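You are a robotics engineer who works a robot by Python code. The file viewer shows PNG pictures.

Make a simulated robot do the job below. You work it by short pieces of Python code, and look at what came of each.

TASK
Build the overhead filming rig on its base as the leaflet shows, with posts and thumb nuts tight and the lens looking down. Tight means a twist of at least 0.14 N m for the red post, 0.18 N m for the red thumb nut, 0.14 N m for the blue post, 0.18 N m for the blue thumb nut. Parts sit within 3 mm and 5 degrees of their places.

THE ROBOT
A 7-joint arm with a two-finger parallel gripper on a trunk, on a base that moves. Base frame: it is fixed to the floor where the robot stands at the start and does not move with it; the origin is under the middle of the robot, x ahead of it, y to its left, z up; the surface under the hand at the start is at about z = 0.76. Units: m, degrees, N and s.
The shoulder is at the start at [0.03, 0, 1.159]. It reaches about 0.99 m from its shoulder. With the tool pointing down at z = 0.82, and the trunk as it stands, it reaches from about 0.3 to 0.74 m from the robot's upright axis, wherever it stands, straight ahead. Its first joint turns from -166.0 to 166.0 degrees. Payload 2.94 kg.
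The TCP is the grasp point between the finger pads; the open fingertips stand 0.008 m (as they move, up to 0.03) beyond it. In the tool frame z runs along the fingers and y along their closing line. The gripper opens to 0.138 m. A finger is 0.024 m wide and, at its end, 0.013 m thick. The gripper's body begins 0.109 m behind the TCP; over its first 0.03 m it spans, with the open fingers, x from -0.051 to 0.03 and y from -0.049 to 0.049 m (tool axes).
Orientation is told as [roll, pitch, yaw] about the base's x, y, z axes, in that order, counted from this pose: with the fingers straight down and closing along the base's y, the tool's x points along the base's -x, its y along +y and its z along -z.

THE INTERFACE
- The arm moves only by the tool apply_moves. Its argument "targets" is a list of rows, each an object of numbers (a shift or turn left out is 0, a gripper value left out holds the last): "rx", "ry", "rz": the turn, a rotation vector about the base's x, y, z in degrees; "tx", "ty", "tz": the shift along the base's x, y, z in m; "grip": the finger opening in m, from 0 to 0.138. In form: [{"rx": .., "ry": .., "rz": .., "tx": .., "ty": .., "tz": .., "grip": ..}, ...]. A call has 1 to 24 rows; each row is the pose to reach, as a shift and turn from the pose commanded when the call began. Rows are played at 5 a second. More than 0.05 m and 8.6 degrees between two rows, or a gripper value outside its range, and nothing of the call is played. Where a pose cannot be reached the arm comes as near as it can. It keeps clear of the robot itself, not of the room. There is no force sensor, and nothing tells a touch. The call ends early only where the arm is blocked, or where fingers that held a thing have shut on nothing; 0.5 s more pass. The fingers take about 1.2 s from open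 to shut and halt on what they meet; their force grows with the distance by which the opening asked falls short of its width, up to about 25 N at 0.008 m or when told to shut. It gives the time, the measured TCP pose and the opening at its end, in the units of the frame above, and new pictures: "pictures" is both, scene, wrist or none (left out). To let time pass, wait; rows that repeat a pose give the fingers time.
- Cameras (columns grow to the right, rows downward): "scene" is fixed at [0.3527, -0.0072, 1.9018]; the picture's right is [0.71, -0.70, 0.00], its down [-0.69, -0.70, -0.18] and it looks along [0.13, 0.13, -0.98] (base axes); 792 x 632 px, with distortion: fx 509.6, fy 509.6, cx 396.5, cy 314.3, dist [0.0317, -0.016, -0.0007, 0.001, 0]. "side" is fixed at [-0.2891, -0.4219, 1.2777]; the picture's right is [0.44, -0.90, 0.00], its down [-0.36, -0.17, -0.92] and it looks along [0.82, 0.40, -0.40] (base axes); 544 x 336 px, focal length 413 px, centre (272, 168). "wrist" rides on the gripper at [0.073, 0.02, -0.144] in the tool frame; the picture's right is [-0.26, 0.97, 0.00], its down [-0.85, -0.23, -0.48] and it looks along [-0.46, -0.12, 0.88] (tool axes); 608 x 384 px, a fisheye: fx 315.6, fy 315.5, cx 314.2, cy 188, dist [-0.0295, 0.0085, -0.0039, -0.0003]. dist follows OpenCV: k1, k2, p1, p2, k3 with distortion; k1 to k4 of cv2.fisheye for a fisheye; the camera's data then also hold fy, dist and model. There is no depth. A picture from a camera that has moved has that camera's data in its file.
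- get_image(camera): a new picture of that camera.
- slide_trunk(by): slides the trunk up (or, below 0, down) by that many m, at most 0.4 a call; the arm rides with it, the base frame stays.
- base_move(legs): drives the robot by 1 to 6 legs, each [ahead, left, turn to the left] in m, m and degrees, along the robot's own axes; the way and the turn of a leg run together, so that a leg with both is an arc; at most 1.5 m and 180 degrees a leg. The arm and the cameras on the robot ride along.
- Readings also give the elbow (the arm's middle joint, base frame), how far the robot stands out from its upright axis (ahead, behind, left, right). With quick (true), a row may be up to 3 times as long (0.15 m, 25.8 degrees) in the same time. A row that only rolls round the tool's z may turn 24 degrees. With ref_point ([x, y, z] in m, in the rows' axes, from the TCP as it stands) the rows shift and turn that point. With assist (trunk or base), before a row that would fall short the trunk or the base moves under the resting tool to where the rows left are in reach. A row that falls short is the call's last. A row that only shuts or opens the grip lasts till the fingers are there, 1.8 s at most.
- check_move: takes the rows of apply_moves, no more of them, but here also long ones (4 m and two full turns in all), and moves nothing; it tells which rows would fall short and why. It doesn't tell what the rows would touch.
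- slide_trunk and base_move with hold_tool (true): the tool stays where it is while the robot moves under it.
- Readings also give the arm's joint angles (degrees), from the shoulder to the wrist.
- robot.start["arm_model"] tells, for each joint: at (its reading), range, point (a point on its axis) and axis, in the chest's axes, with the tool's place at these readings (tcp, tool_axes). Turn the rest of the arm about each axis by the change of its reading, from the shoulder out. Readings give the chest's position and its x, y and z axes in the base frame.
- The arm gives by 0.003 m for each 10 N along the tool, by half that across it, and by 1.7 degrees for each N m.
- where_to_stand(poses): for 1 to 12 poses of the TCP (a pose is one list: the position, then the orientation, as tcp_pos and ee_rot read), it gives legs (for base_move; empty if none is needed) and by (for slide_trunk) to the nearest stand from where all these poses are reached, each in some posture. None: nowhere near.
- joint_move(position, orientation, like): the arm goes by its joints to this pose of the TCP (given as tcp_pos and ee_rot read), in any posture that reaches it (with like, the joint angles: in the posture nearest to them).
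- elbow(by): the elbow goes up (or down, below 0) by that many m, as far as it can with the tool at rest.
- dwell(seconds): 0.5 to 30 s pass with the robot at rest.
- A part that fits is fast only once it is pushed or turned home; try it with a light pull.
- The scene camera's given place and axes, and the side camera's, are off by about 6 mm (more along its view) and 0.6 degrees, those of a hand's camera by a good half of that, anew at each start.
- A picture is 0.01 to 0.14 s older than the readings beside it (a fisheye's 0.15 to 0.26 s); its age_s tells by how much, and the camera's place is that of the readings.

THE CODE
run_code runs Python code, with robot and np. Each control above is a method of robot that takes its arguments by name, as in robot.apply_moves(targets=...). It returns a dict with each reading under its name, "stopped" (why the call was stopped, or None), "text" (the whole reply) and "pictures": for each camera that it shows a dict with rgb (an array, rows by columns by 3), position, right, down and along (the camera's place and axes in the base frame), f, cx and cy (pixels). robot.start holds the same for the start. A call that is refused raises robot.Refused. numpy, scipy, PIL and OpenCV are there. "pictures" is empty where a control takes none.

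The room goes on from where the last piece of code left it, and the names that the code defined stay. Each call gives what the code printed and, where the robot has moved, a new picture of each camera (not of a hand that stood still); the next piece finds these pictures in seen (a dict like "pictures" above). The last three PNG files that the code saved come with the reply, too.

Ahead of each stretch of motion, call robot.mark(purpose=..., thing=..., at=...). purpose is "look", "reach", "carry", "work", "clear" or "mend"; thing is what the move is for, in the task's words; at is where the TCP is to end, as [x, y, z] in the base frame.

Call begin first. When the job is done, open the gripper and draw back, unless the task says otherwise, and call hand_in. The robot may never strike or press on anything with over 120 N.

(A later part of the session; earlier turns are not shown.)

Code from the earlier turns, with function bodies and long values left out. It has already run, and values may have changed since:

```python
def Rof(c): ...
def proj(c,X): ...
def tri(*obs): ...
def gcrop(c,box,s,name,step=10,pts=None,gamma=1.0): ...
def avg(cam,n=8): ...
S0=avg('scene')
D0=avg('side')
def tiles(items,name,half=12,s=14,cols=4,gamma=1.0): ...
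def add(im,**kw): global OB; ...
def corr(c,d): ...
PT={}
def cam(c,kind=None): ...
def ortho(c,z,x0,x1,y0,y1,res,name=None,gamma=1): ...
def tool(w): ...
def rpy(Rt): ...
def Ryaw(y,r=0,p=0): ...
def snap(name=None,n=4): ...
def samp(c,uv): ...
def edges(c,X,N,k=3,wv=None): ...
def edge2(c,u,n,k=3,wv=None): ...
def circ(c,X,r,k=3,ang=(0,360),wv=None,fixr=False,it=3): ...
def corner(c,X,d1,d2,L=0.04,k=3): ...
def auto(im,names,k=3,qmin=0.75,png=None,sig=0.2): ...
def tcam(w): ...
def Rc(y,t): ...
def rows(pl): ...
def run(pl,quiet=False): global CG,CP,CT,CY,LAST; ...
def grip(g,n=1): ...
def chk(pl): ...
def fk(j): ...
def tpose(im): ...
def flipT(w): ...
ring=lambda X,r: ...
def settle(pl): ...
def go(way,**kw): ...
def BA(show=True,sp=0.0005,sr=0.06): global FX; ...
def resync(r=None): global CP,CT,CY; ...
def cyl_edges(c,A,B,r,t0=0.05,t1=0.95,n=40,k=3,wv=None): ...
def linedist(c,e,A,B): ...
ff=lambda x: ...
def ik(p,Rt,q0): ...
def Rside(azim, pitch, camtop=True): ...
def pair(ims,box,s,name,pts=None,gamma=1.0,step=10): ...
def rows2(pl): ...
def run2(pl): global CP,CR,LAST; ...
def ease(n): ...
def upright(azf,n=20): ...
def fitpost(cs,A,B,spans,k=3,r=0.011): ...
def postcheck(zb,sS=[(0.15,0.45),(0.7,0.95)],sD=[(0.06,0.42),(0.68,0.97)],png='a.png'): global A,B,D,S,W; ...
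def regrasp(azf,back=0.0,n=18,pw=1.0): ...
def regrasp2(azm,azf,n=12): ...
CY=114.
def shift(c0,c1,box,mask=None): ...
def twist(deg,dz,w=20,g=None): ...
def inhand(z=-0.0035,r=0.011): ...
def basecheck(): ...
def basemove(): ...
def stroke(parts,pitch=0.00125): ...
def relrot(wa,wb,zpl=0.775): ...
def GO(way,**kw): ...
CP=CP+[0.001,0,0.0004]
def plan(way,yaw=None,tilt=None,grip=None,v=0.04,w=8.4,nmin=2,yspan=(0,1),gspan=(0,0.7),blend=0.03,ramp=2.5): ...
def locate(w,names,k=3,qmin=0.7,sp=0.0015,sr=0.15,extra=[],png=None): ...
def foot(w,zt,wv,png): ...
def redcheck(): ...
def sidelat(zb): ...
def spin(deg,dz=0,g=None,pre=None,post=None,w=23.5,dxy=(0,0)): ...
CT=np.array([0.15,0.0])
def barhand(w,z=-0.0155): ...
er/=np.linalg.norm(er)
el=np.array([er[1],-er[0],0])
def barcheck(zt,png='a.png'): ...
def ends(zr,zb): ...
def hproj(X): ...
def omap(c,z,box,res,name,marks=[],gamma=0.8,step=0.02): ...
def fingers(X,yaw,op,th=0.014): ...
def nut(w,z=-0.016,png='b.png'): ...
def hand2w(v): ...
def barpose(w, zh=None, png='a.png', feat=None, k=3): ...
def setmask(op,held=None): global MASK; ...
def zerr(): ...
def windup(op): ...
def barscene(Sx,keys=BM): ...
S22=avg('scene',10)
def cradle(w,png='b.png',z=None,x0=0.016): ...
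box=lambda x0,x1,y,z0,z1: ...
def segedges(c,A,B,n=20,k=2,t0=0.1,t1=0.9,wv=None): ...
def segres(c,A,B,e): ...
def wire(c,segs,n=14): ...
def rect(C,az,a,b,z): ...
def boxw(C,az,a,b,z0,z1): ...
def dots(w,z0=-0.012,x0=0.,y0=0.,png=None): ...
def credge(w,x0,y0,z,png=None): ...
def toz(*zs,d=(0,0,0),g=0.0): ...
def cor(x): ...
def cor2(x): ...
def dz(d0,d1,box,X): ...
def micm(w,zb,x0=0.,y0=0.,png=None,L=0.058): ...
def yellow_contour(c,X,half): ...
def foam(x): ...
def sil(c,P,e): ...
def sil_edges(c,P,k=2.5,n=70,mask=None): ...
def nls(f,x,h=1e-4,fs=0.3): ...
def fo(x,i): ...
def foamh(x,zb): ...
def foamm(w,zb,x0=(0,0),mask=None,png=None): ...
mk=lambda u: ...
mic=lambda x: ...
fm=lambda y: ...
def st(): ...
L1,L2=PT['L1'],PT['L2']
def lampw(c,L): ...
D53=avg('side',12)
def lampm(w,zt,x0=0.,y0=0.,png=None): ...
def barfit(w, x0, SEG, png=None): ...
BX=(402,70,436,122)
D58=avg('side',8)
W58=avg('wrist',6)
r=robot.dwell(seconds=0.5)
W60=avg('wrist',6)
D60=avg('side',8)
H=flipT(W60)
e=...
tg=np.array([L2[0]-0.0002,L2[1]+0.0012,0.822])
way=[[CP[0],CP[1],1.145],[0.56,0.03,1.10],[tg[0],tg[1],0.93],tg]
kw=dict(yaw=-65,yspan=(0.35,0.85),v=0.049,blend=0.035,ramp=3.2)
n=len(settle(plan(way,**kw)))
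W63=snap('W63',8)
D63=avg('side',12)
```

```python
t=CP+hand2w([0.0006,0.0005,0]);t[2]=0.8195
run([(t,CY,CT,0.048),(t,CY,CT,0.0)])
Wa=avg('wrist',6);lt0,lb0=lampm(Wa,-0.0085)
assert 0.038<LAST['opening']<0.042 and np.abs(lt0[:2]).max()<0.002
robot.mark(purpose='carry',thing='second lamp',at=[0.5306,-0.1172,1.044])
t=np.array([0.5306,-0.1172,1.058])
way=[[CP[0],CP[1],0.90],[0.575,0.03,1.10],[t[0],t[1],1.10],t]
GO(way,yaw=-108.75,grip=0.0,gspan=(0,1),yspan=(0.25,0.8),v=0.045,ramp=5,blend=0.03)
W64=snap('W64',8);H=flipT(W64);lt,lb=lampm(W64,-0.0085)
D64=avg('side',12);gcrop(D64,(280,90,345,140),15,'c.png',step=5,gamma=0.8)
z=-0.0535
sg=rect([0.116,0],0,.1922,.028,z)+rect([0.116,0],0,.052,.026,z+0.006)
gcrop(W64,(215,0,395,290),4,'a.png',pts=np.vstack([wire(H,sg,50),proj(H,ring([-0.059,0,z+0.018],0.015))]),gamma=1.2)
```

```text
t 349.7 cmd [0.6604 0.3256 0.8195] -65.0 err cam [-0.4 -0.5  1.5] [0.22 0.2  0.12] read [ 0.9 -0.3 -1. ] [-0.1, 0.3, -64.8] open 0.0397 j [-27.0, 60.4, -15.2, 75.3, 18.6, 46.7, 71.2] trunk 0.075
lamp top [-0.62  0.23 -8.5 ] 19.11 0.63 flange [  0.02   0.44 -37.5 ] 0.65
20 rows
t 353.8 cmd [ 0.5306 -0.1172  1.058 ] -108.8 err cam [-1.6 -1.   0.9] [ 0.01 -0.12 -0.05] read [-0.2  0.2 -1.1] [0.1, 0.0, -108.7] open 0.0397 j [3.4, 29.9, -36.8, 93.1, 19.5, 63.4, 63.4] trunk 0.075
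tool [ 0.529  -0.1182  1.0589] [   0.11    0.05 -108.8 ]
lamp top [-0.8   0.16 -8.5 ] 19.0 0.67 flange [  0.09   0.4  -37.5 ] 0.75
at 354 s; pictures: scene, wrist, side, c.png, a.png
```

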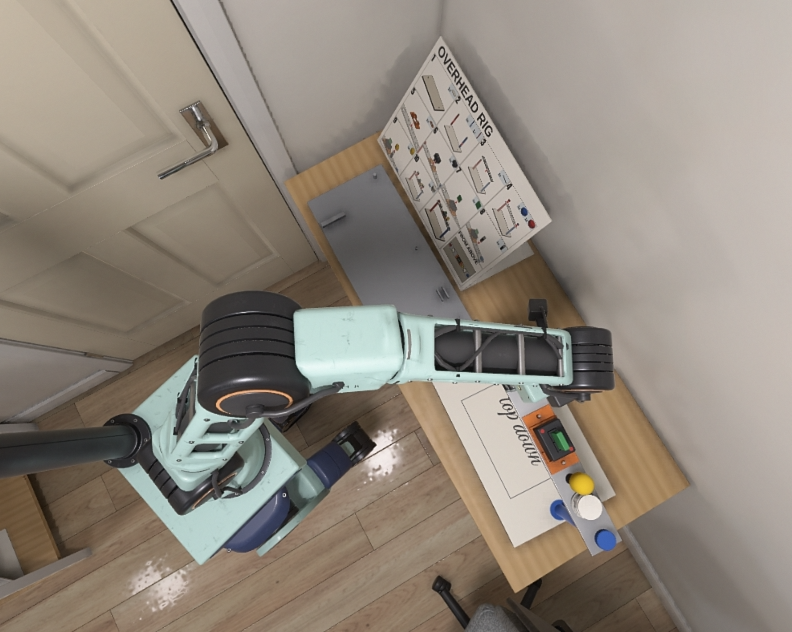

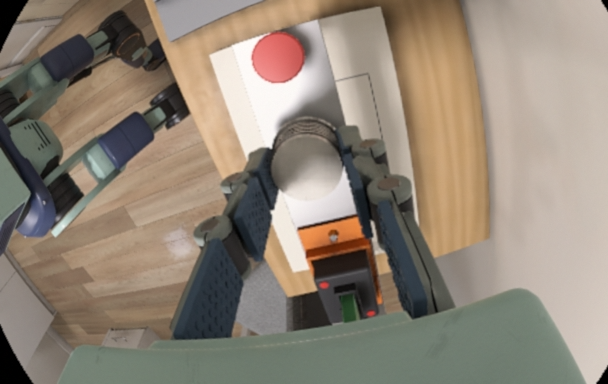

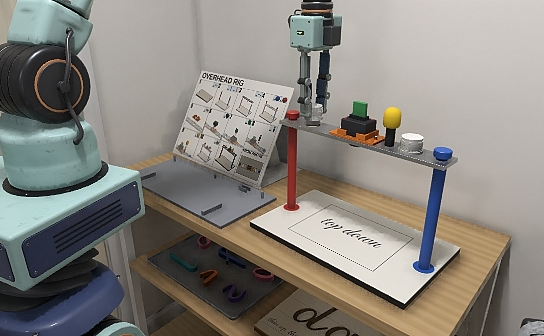

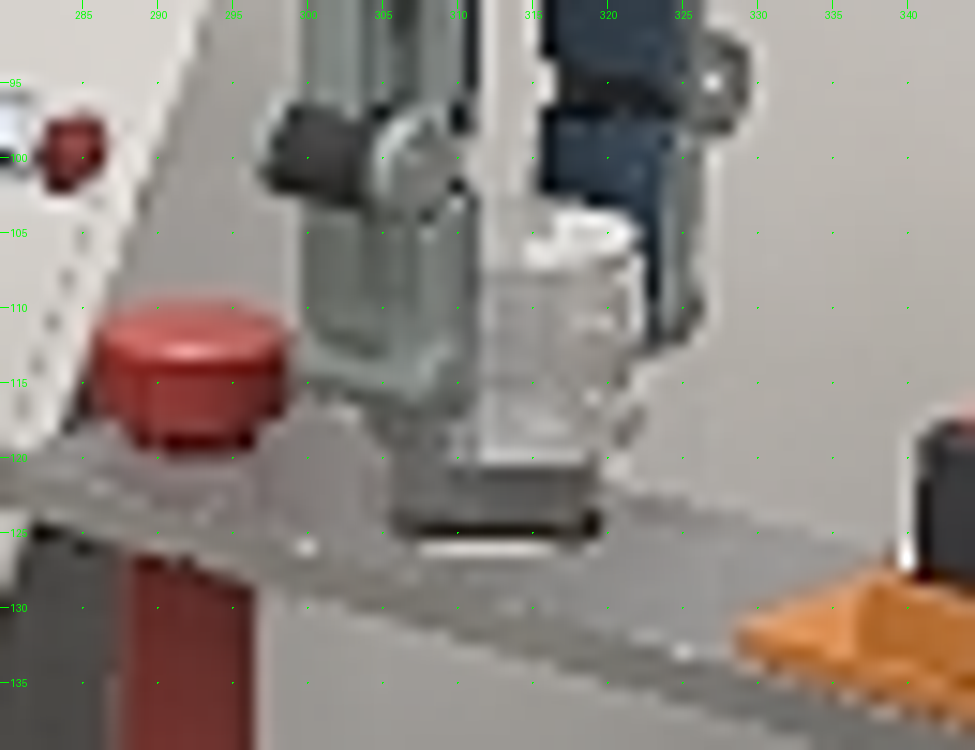

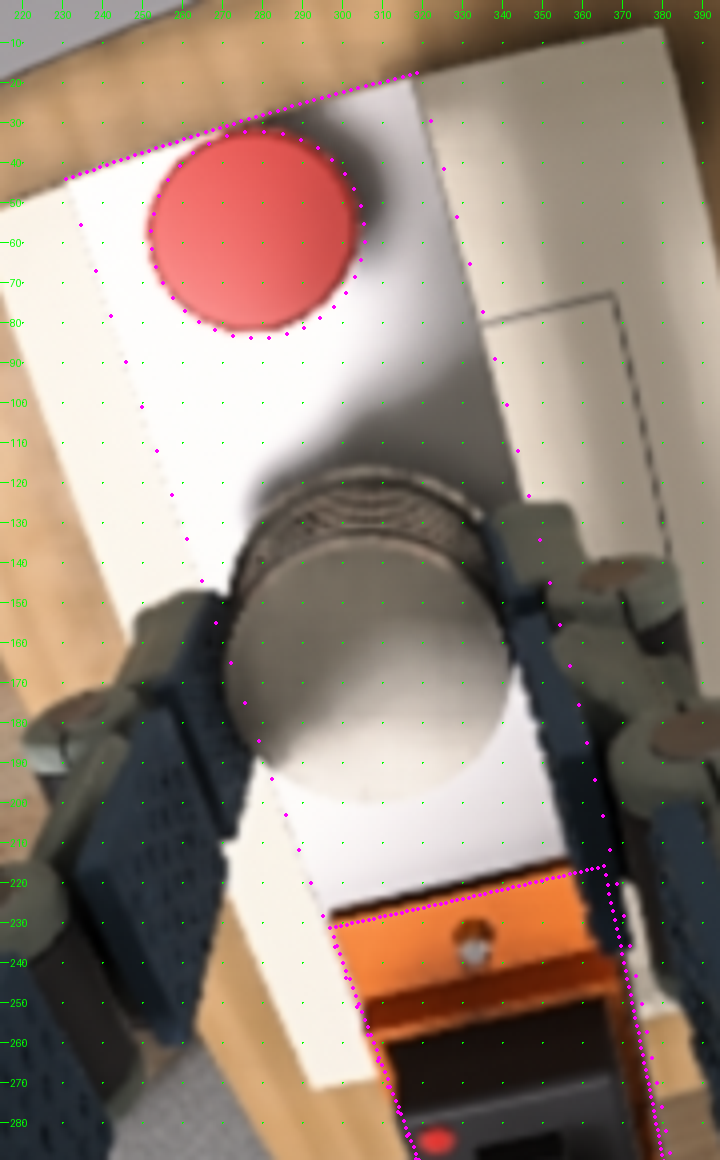

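```python
SEGR=[([-.052,-.022,0],[-.052,.015,0],None),([-.048,-.0258,.006],[-.036,-.0258,.006],None),([-.185,.028,0],[-.125,.028,0],None),([-.1922,-.026,0],[-.1922,-.010,0],None),([-.1922,.014,0],[-.1922,.026,0],None)]
Tb=barfit(W64,[0.116,0,-0.0535,0],SEGR);h=Tb([-0.116,0,0]);print('hole',h*1000)
n_=circ(H,Tb([-0.175,0,0.018]),0.015,2)['X'];print('nut',n_*1000,Tb([-0.175,0,0.018])*1000)
d=h[:2]-[-0.0003,0.0002];d[1]+=0.00015;print(d*1000);assert np.abs(d).max()<0.0015
BX=(294,55,332,103)
e=toz(1.056,1.0507,1.0505,d=(d[0],d[1],0))
D65=avg('side',8);m=dz(D64,D65,BX,CP);print('moved',m)
if m<-6.3:
    robot.mark(purpose='work',thing='second lamp',at=[float(CP[0]),float(CP[1]),1.044])
    e=toz(1.045,1.040,1.0372,1.037);D66=avg('side',8);print('moved',dz(D65,D66,BX,CP))
    W66=avg('wrist',6);Tb=barfit(W66,[0.116,0,-0.0392,0],SEGR);lampm(W66,-0.0085)
D=avg('side',12);gcrop(D,(280,90,345,140),15,'c.png',step=5,gamma=0.8)
```

```text
bar in hand [116.41  -0.47 -54.05] 0.09 [(16, 0.0), (16, -0.1), (15, 0.2), (16, -0.16), (16, 0.25)]
hole [  0.4094  -0.654  -54.0508]
nut [-59.5801  -0.8526 -36.0508] [-58.5905  -0.7451 -36.0508]
[ 0.7094 -0.704 ]
t 354.6 cmd [ 0.5297 -0.1176  1.0505] -108.8 err cam [ 0.4 -1.5  0.9] [ 0.02 -0.14 -0.14] read [ 0.6 -1.2 -0.5] [0.1, 0.0, -108.6] open 0.0397 j [3.7, 30.4, -36.5, 93.7, 20.0, 62.4, 63.0] trunk 0.075
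  zerr 0.2  actual z 1.0507
moved -9.02
t 355.5 cmd [ 0.5297 -0.1176  1.037 ] -108.8 err cam [-0.2 -1.2  6.7] [ 0.02 -0.03 -0.13] read [1.4 1.3 6. ] [0.1, 0.1, -108.6] open 0.0397 j [4.0, 31.0, -36.2, 94.1, 20.4, 61.5, 62.7] trunk 0.075
  zerr 6.3  actual z 1.0433
moved -7.53
bar in hand [115.99   0.92 -36.55] 0.08 [(16, 0.13), (16, -0.08), (16, 0.12), (16, -0.2), (16, 0.25)]
lamp top [-0.85  0.19 -8.5 ] 19.03 0.65 flange [  0.09   0.25 -37.5 ] 0.67
at 356 s; pictures: scene, wrist, side, c.png
```

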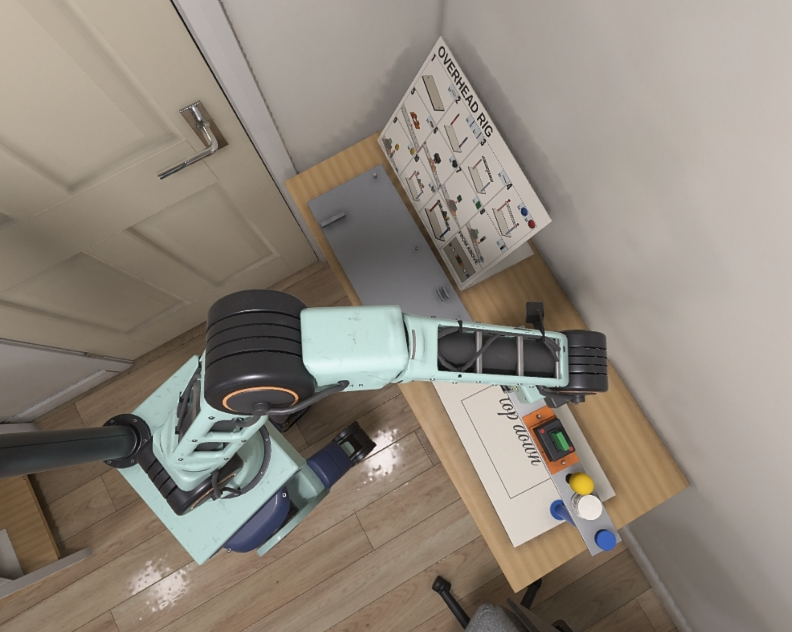

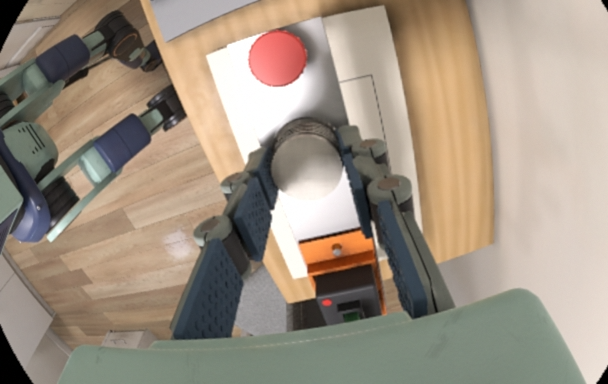

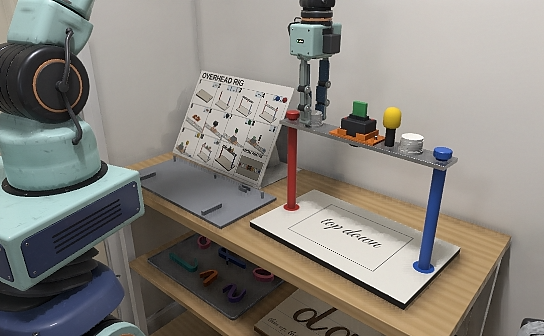

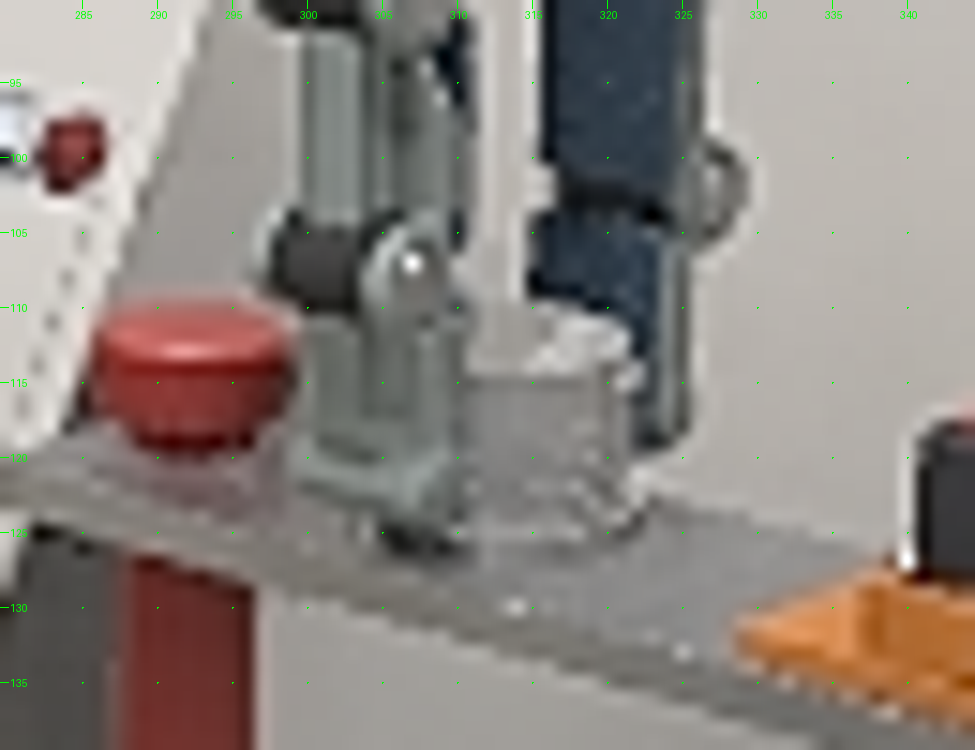

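```python
p0=CP.copy();p0[2]=1.0428;end=[0.42,0.03,1.16]
robot.mark(purpose='clear',thing='second lamp',at=end)
run([(p0,CY,CT,0.0),(p0,CY,CT,0.07)])
GO([[CP[0],CP[1],1.135],end],v=0.045,blend=0.04,ramp=2.5)
SF=avg('scene',20);DF=avg('side',20);WF=avg('wrist',8)
gcrop(DF,(270,90,470,290),5.5,'a.png',step=0,gamma=0.85)
gcrop(SF,(455,320,635,565),5,'b.png',step=0,gamma=0.85)
```

```text
t 356.4 cmd [ 0.5297 -0.1176  1.0428] -108.8 err cam [-0.5 -0.8 -1. ] [ 0.07 -0.08 -0.09] read [-0.2 -0.5 -0.9] [0.1, 0.1, -108.6] open 0.0695 j [3.9, 30.9, -36.2, 94.4, 20.3, 61.4, 62.7] trunk 0.075
10 rows
t 358.8 cmd [0.42 0.03 1.16] -108.8 err cam [-0.6 -1.6  0.9] [ 0.01 -0.13 -0.07] read [ 0.3 -0.8  0.8] [0.1, 0.0, -108.7] open 0.0695 j [-17.5, -5.4, -33.8, 114.5, -3.1, 69.9, 93.6] trunk 0.075
at 359 s; pictures: scene, wrist, side, a.png, b.png
```

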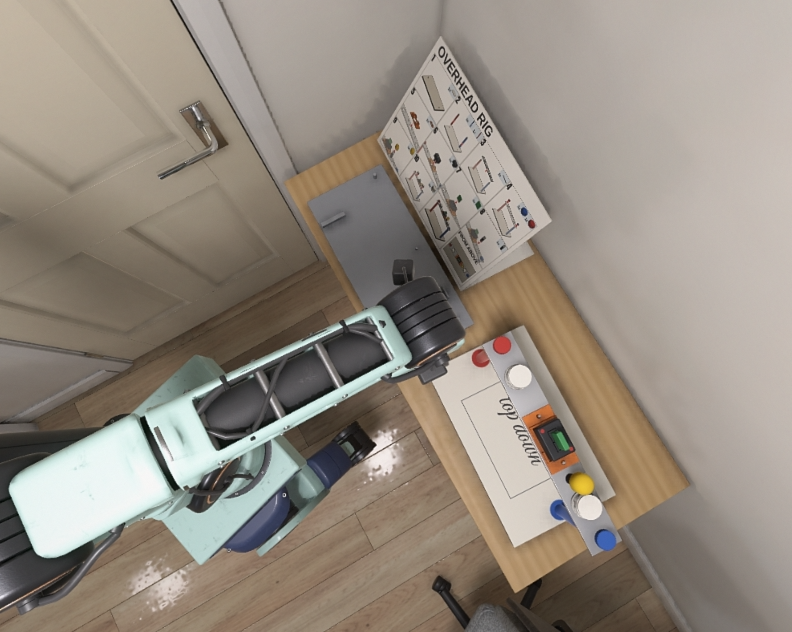

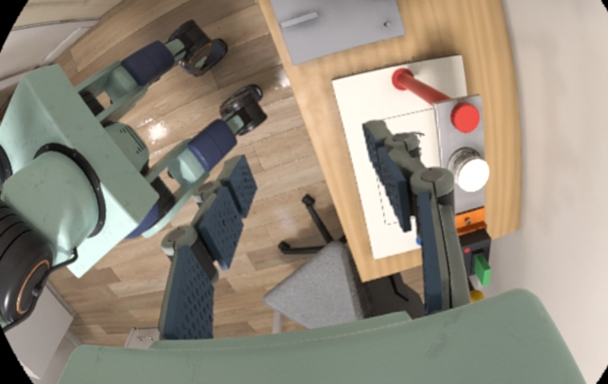

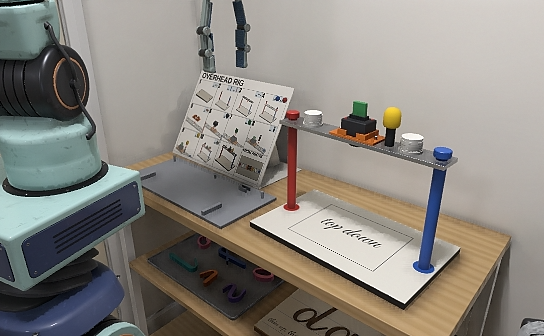

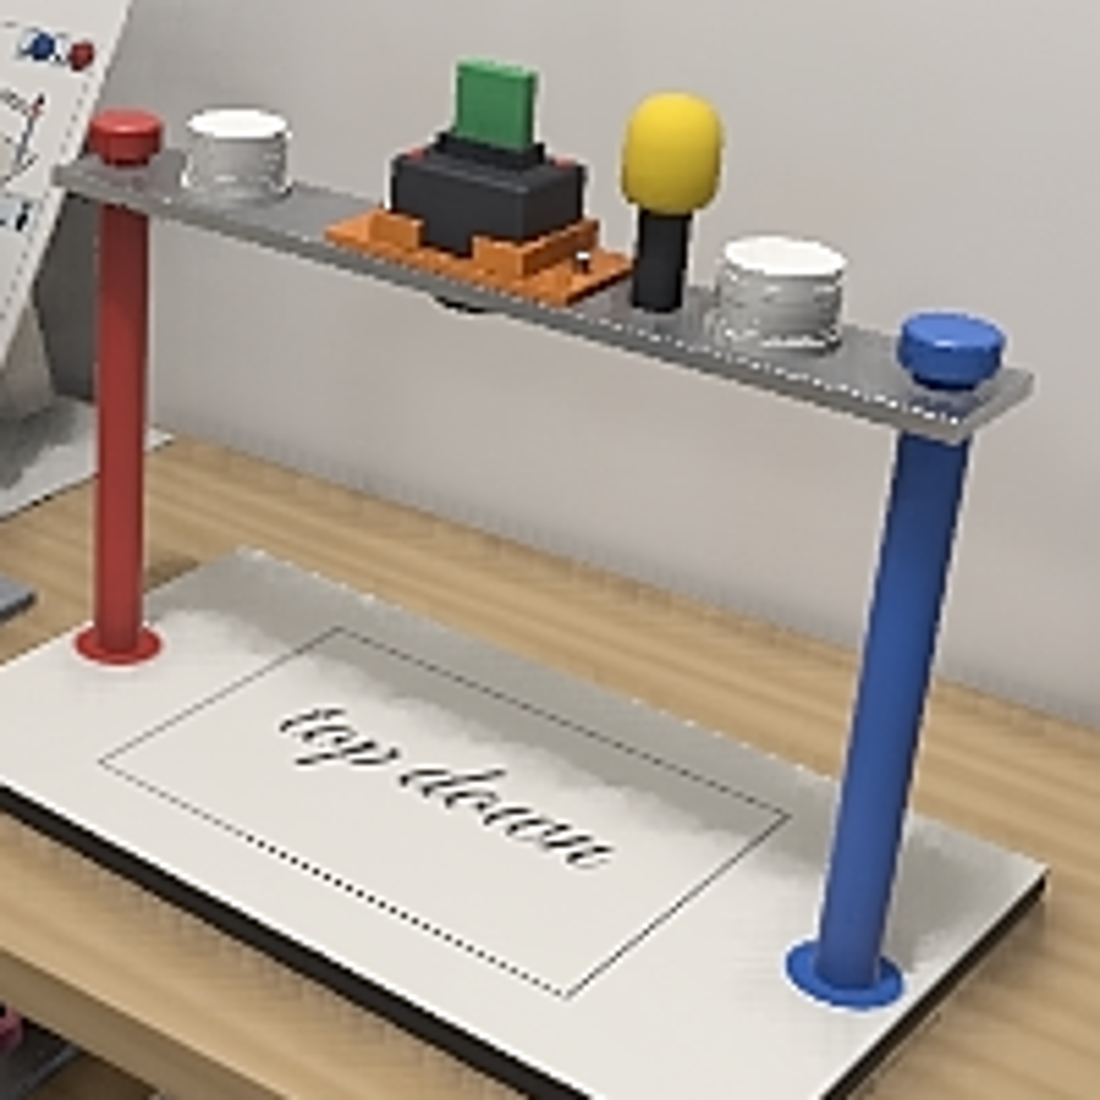

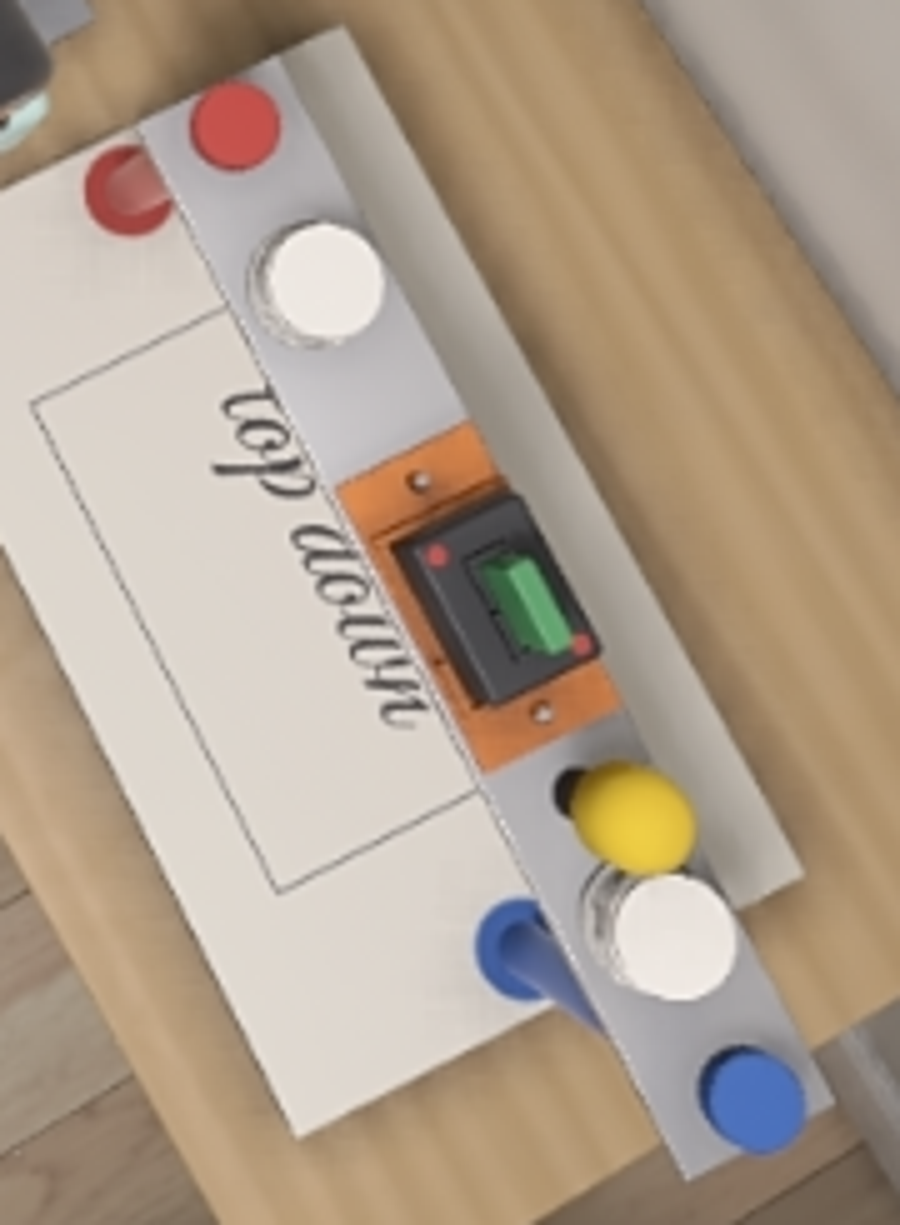

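```python
cs,cd=cam(SF),cam(DF);O=PT['BhC'];Rb=np.array([el,er,[0,0,1.]])
inb=lambda X:(Rb@(X-O)*1000).round(1)
for nm,al,lat,z,r in(('red lamp',.116,0,.031,.019),('blue lamp',-.116,0,.031,.019),('red nut',.175,0,.018,.015),('blue nut',-.175,0,.018,.015),('dot1',.022,-.014,.0386,.003),('dot2',-.022,.014,.0386,.003)):
    f=circ(cs,O+er*al+el*lat+[0,0,z],r,1.5);print(nm,'want',lat*1000,al*1000,'is',inb(f['X']),round(f['q'],2))
print('red lamp top',inb(tri((cs,circ(cs,O+er*.116+[0,0,.031],.019,1.5)['uv']),(cd,(270+238/5.5-.5,90+124/5.5-.5)))[0]),'blue',inb(tri((cs,circ(cs,O-er*.116+[0,0,.031],.019,1.5)['uv']),(cd,(270+785/5.5-.5,90+256/5.5-.5)))[0]))
print('camera/card/foam vs earlier (px)',shift(D53,DF,(338,98,380,128))[0],shift(D53,DF,(380,103,402,130))[0])
for nm,b in(('leaflet',(430,45,500,140)),('tray',(305,195,345,235)),('base',(500,525,530,552)),('chair',(430,572,540,628)),('bar end',(585,528,622,558))):
    print(nm,shift(S22 if nm=='bar end' else S0,SF,b)[0].round(2))
print('shelf',shift(D0,DF,(190,262,275,305))[0].round(2))
```

```text
red lamp want 0 116.0 is [ -1.8 115.6  31. ] 0.92
blue lamp want 0 -116.0 is [  -1.6 -115.4   31. ] 0.88
red nut want 0 175.0 is [ -1.9 175.3  18. ] 0.92
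blue nut want 0 -175.0 is [  -0.3 -173.9   18. ] 0.77
dot1 want -14.0 22.0 is [-13.7  22.2  38.6] 1.0
dot2 want 14.0 -22.0 is [ 14.3 -22.3  38.6] 0.82
red lamp top [ -1.1 115.4  28.2] blue [  -1.1 -116.1   28.8]
camera/card/foam vs earlier (px) [-0.     -0.0019] [ 0. -0.]
leaflet [0. 0.]
tray [-1.28 -4.93]
base [0.02 0.05]
chair [ 0.   -0.01]
bar end [-0.   -0.01]
shelf [0. 0.]
at 359 s; pictures: none, as the robot has not moved
```

```python
for nm,b in(('far-left corner',(374,160,392,172)),('near-left corner',(302,196,314,210))): print(nm,shift(S0,SF,b),shift(S22,SF,b))
print('side view corners',shift(D0,DF,(212,220,235,232)),shift(D0,DF,(266,192,282,206)))
a=np.hstack([np.asarray(S0['rgb'],float)[150:260,280:410],SF['rgb'][150:260,280:410]]);gcrop(a,(0,0,260,110),5.5,'a.png',step=0)
```

```text
far-left corner (array([-0.5545, -1.6832]), np.float64(17.855750038280817)) (array([0.0318, 6.8767]), np.float64(32.81805407607975))
near-left corner (array([-0.0489, -0.0682]), np.float64(4.280902781141964)) (array([  1.5406, -33.2301]), np.float64(23.186461206350906))
side view corners (array([-0.0266,  0.3287]), np.float64(14.293944272879354)) (array([ 0.2289, -0.1961]), np.float64(13.344510865520396))
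at 359 s; pictures: a.png
```

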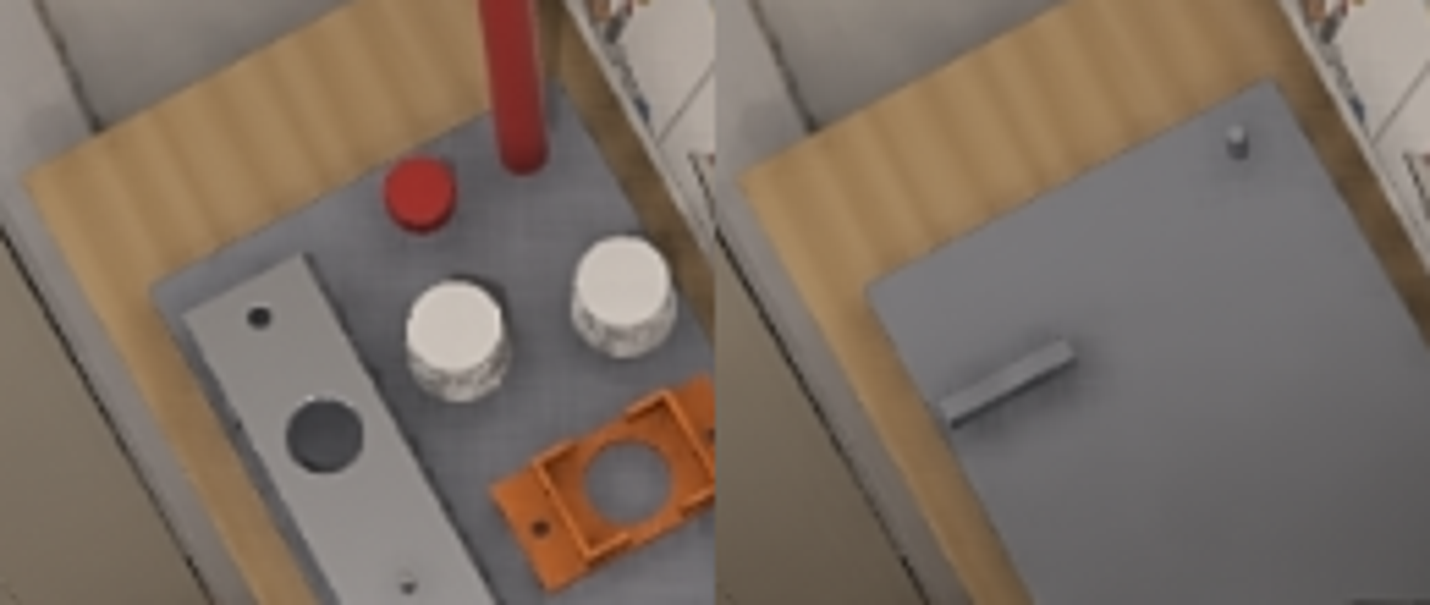

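Request:
hand_in()

```text
Handed in.
```

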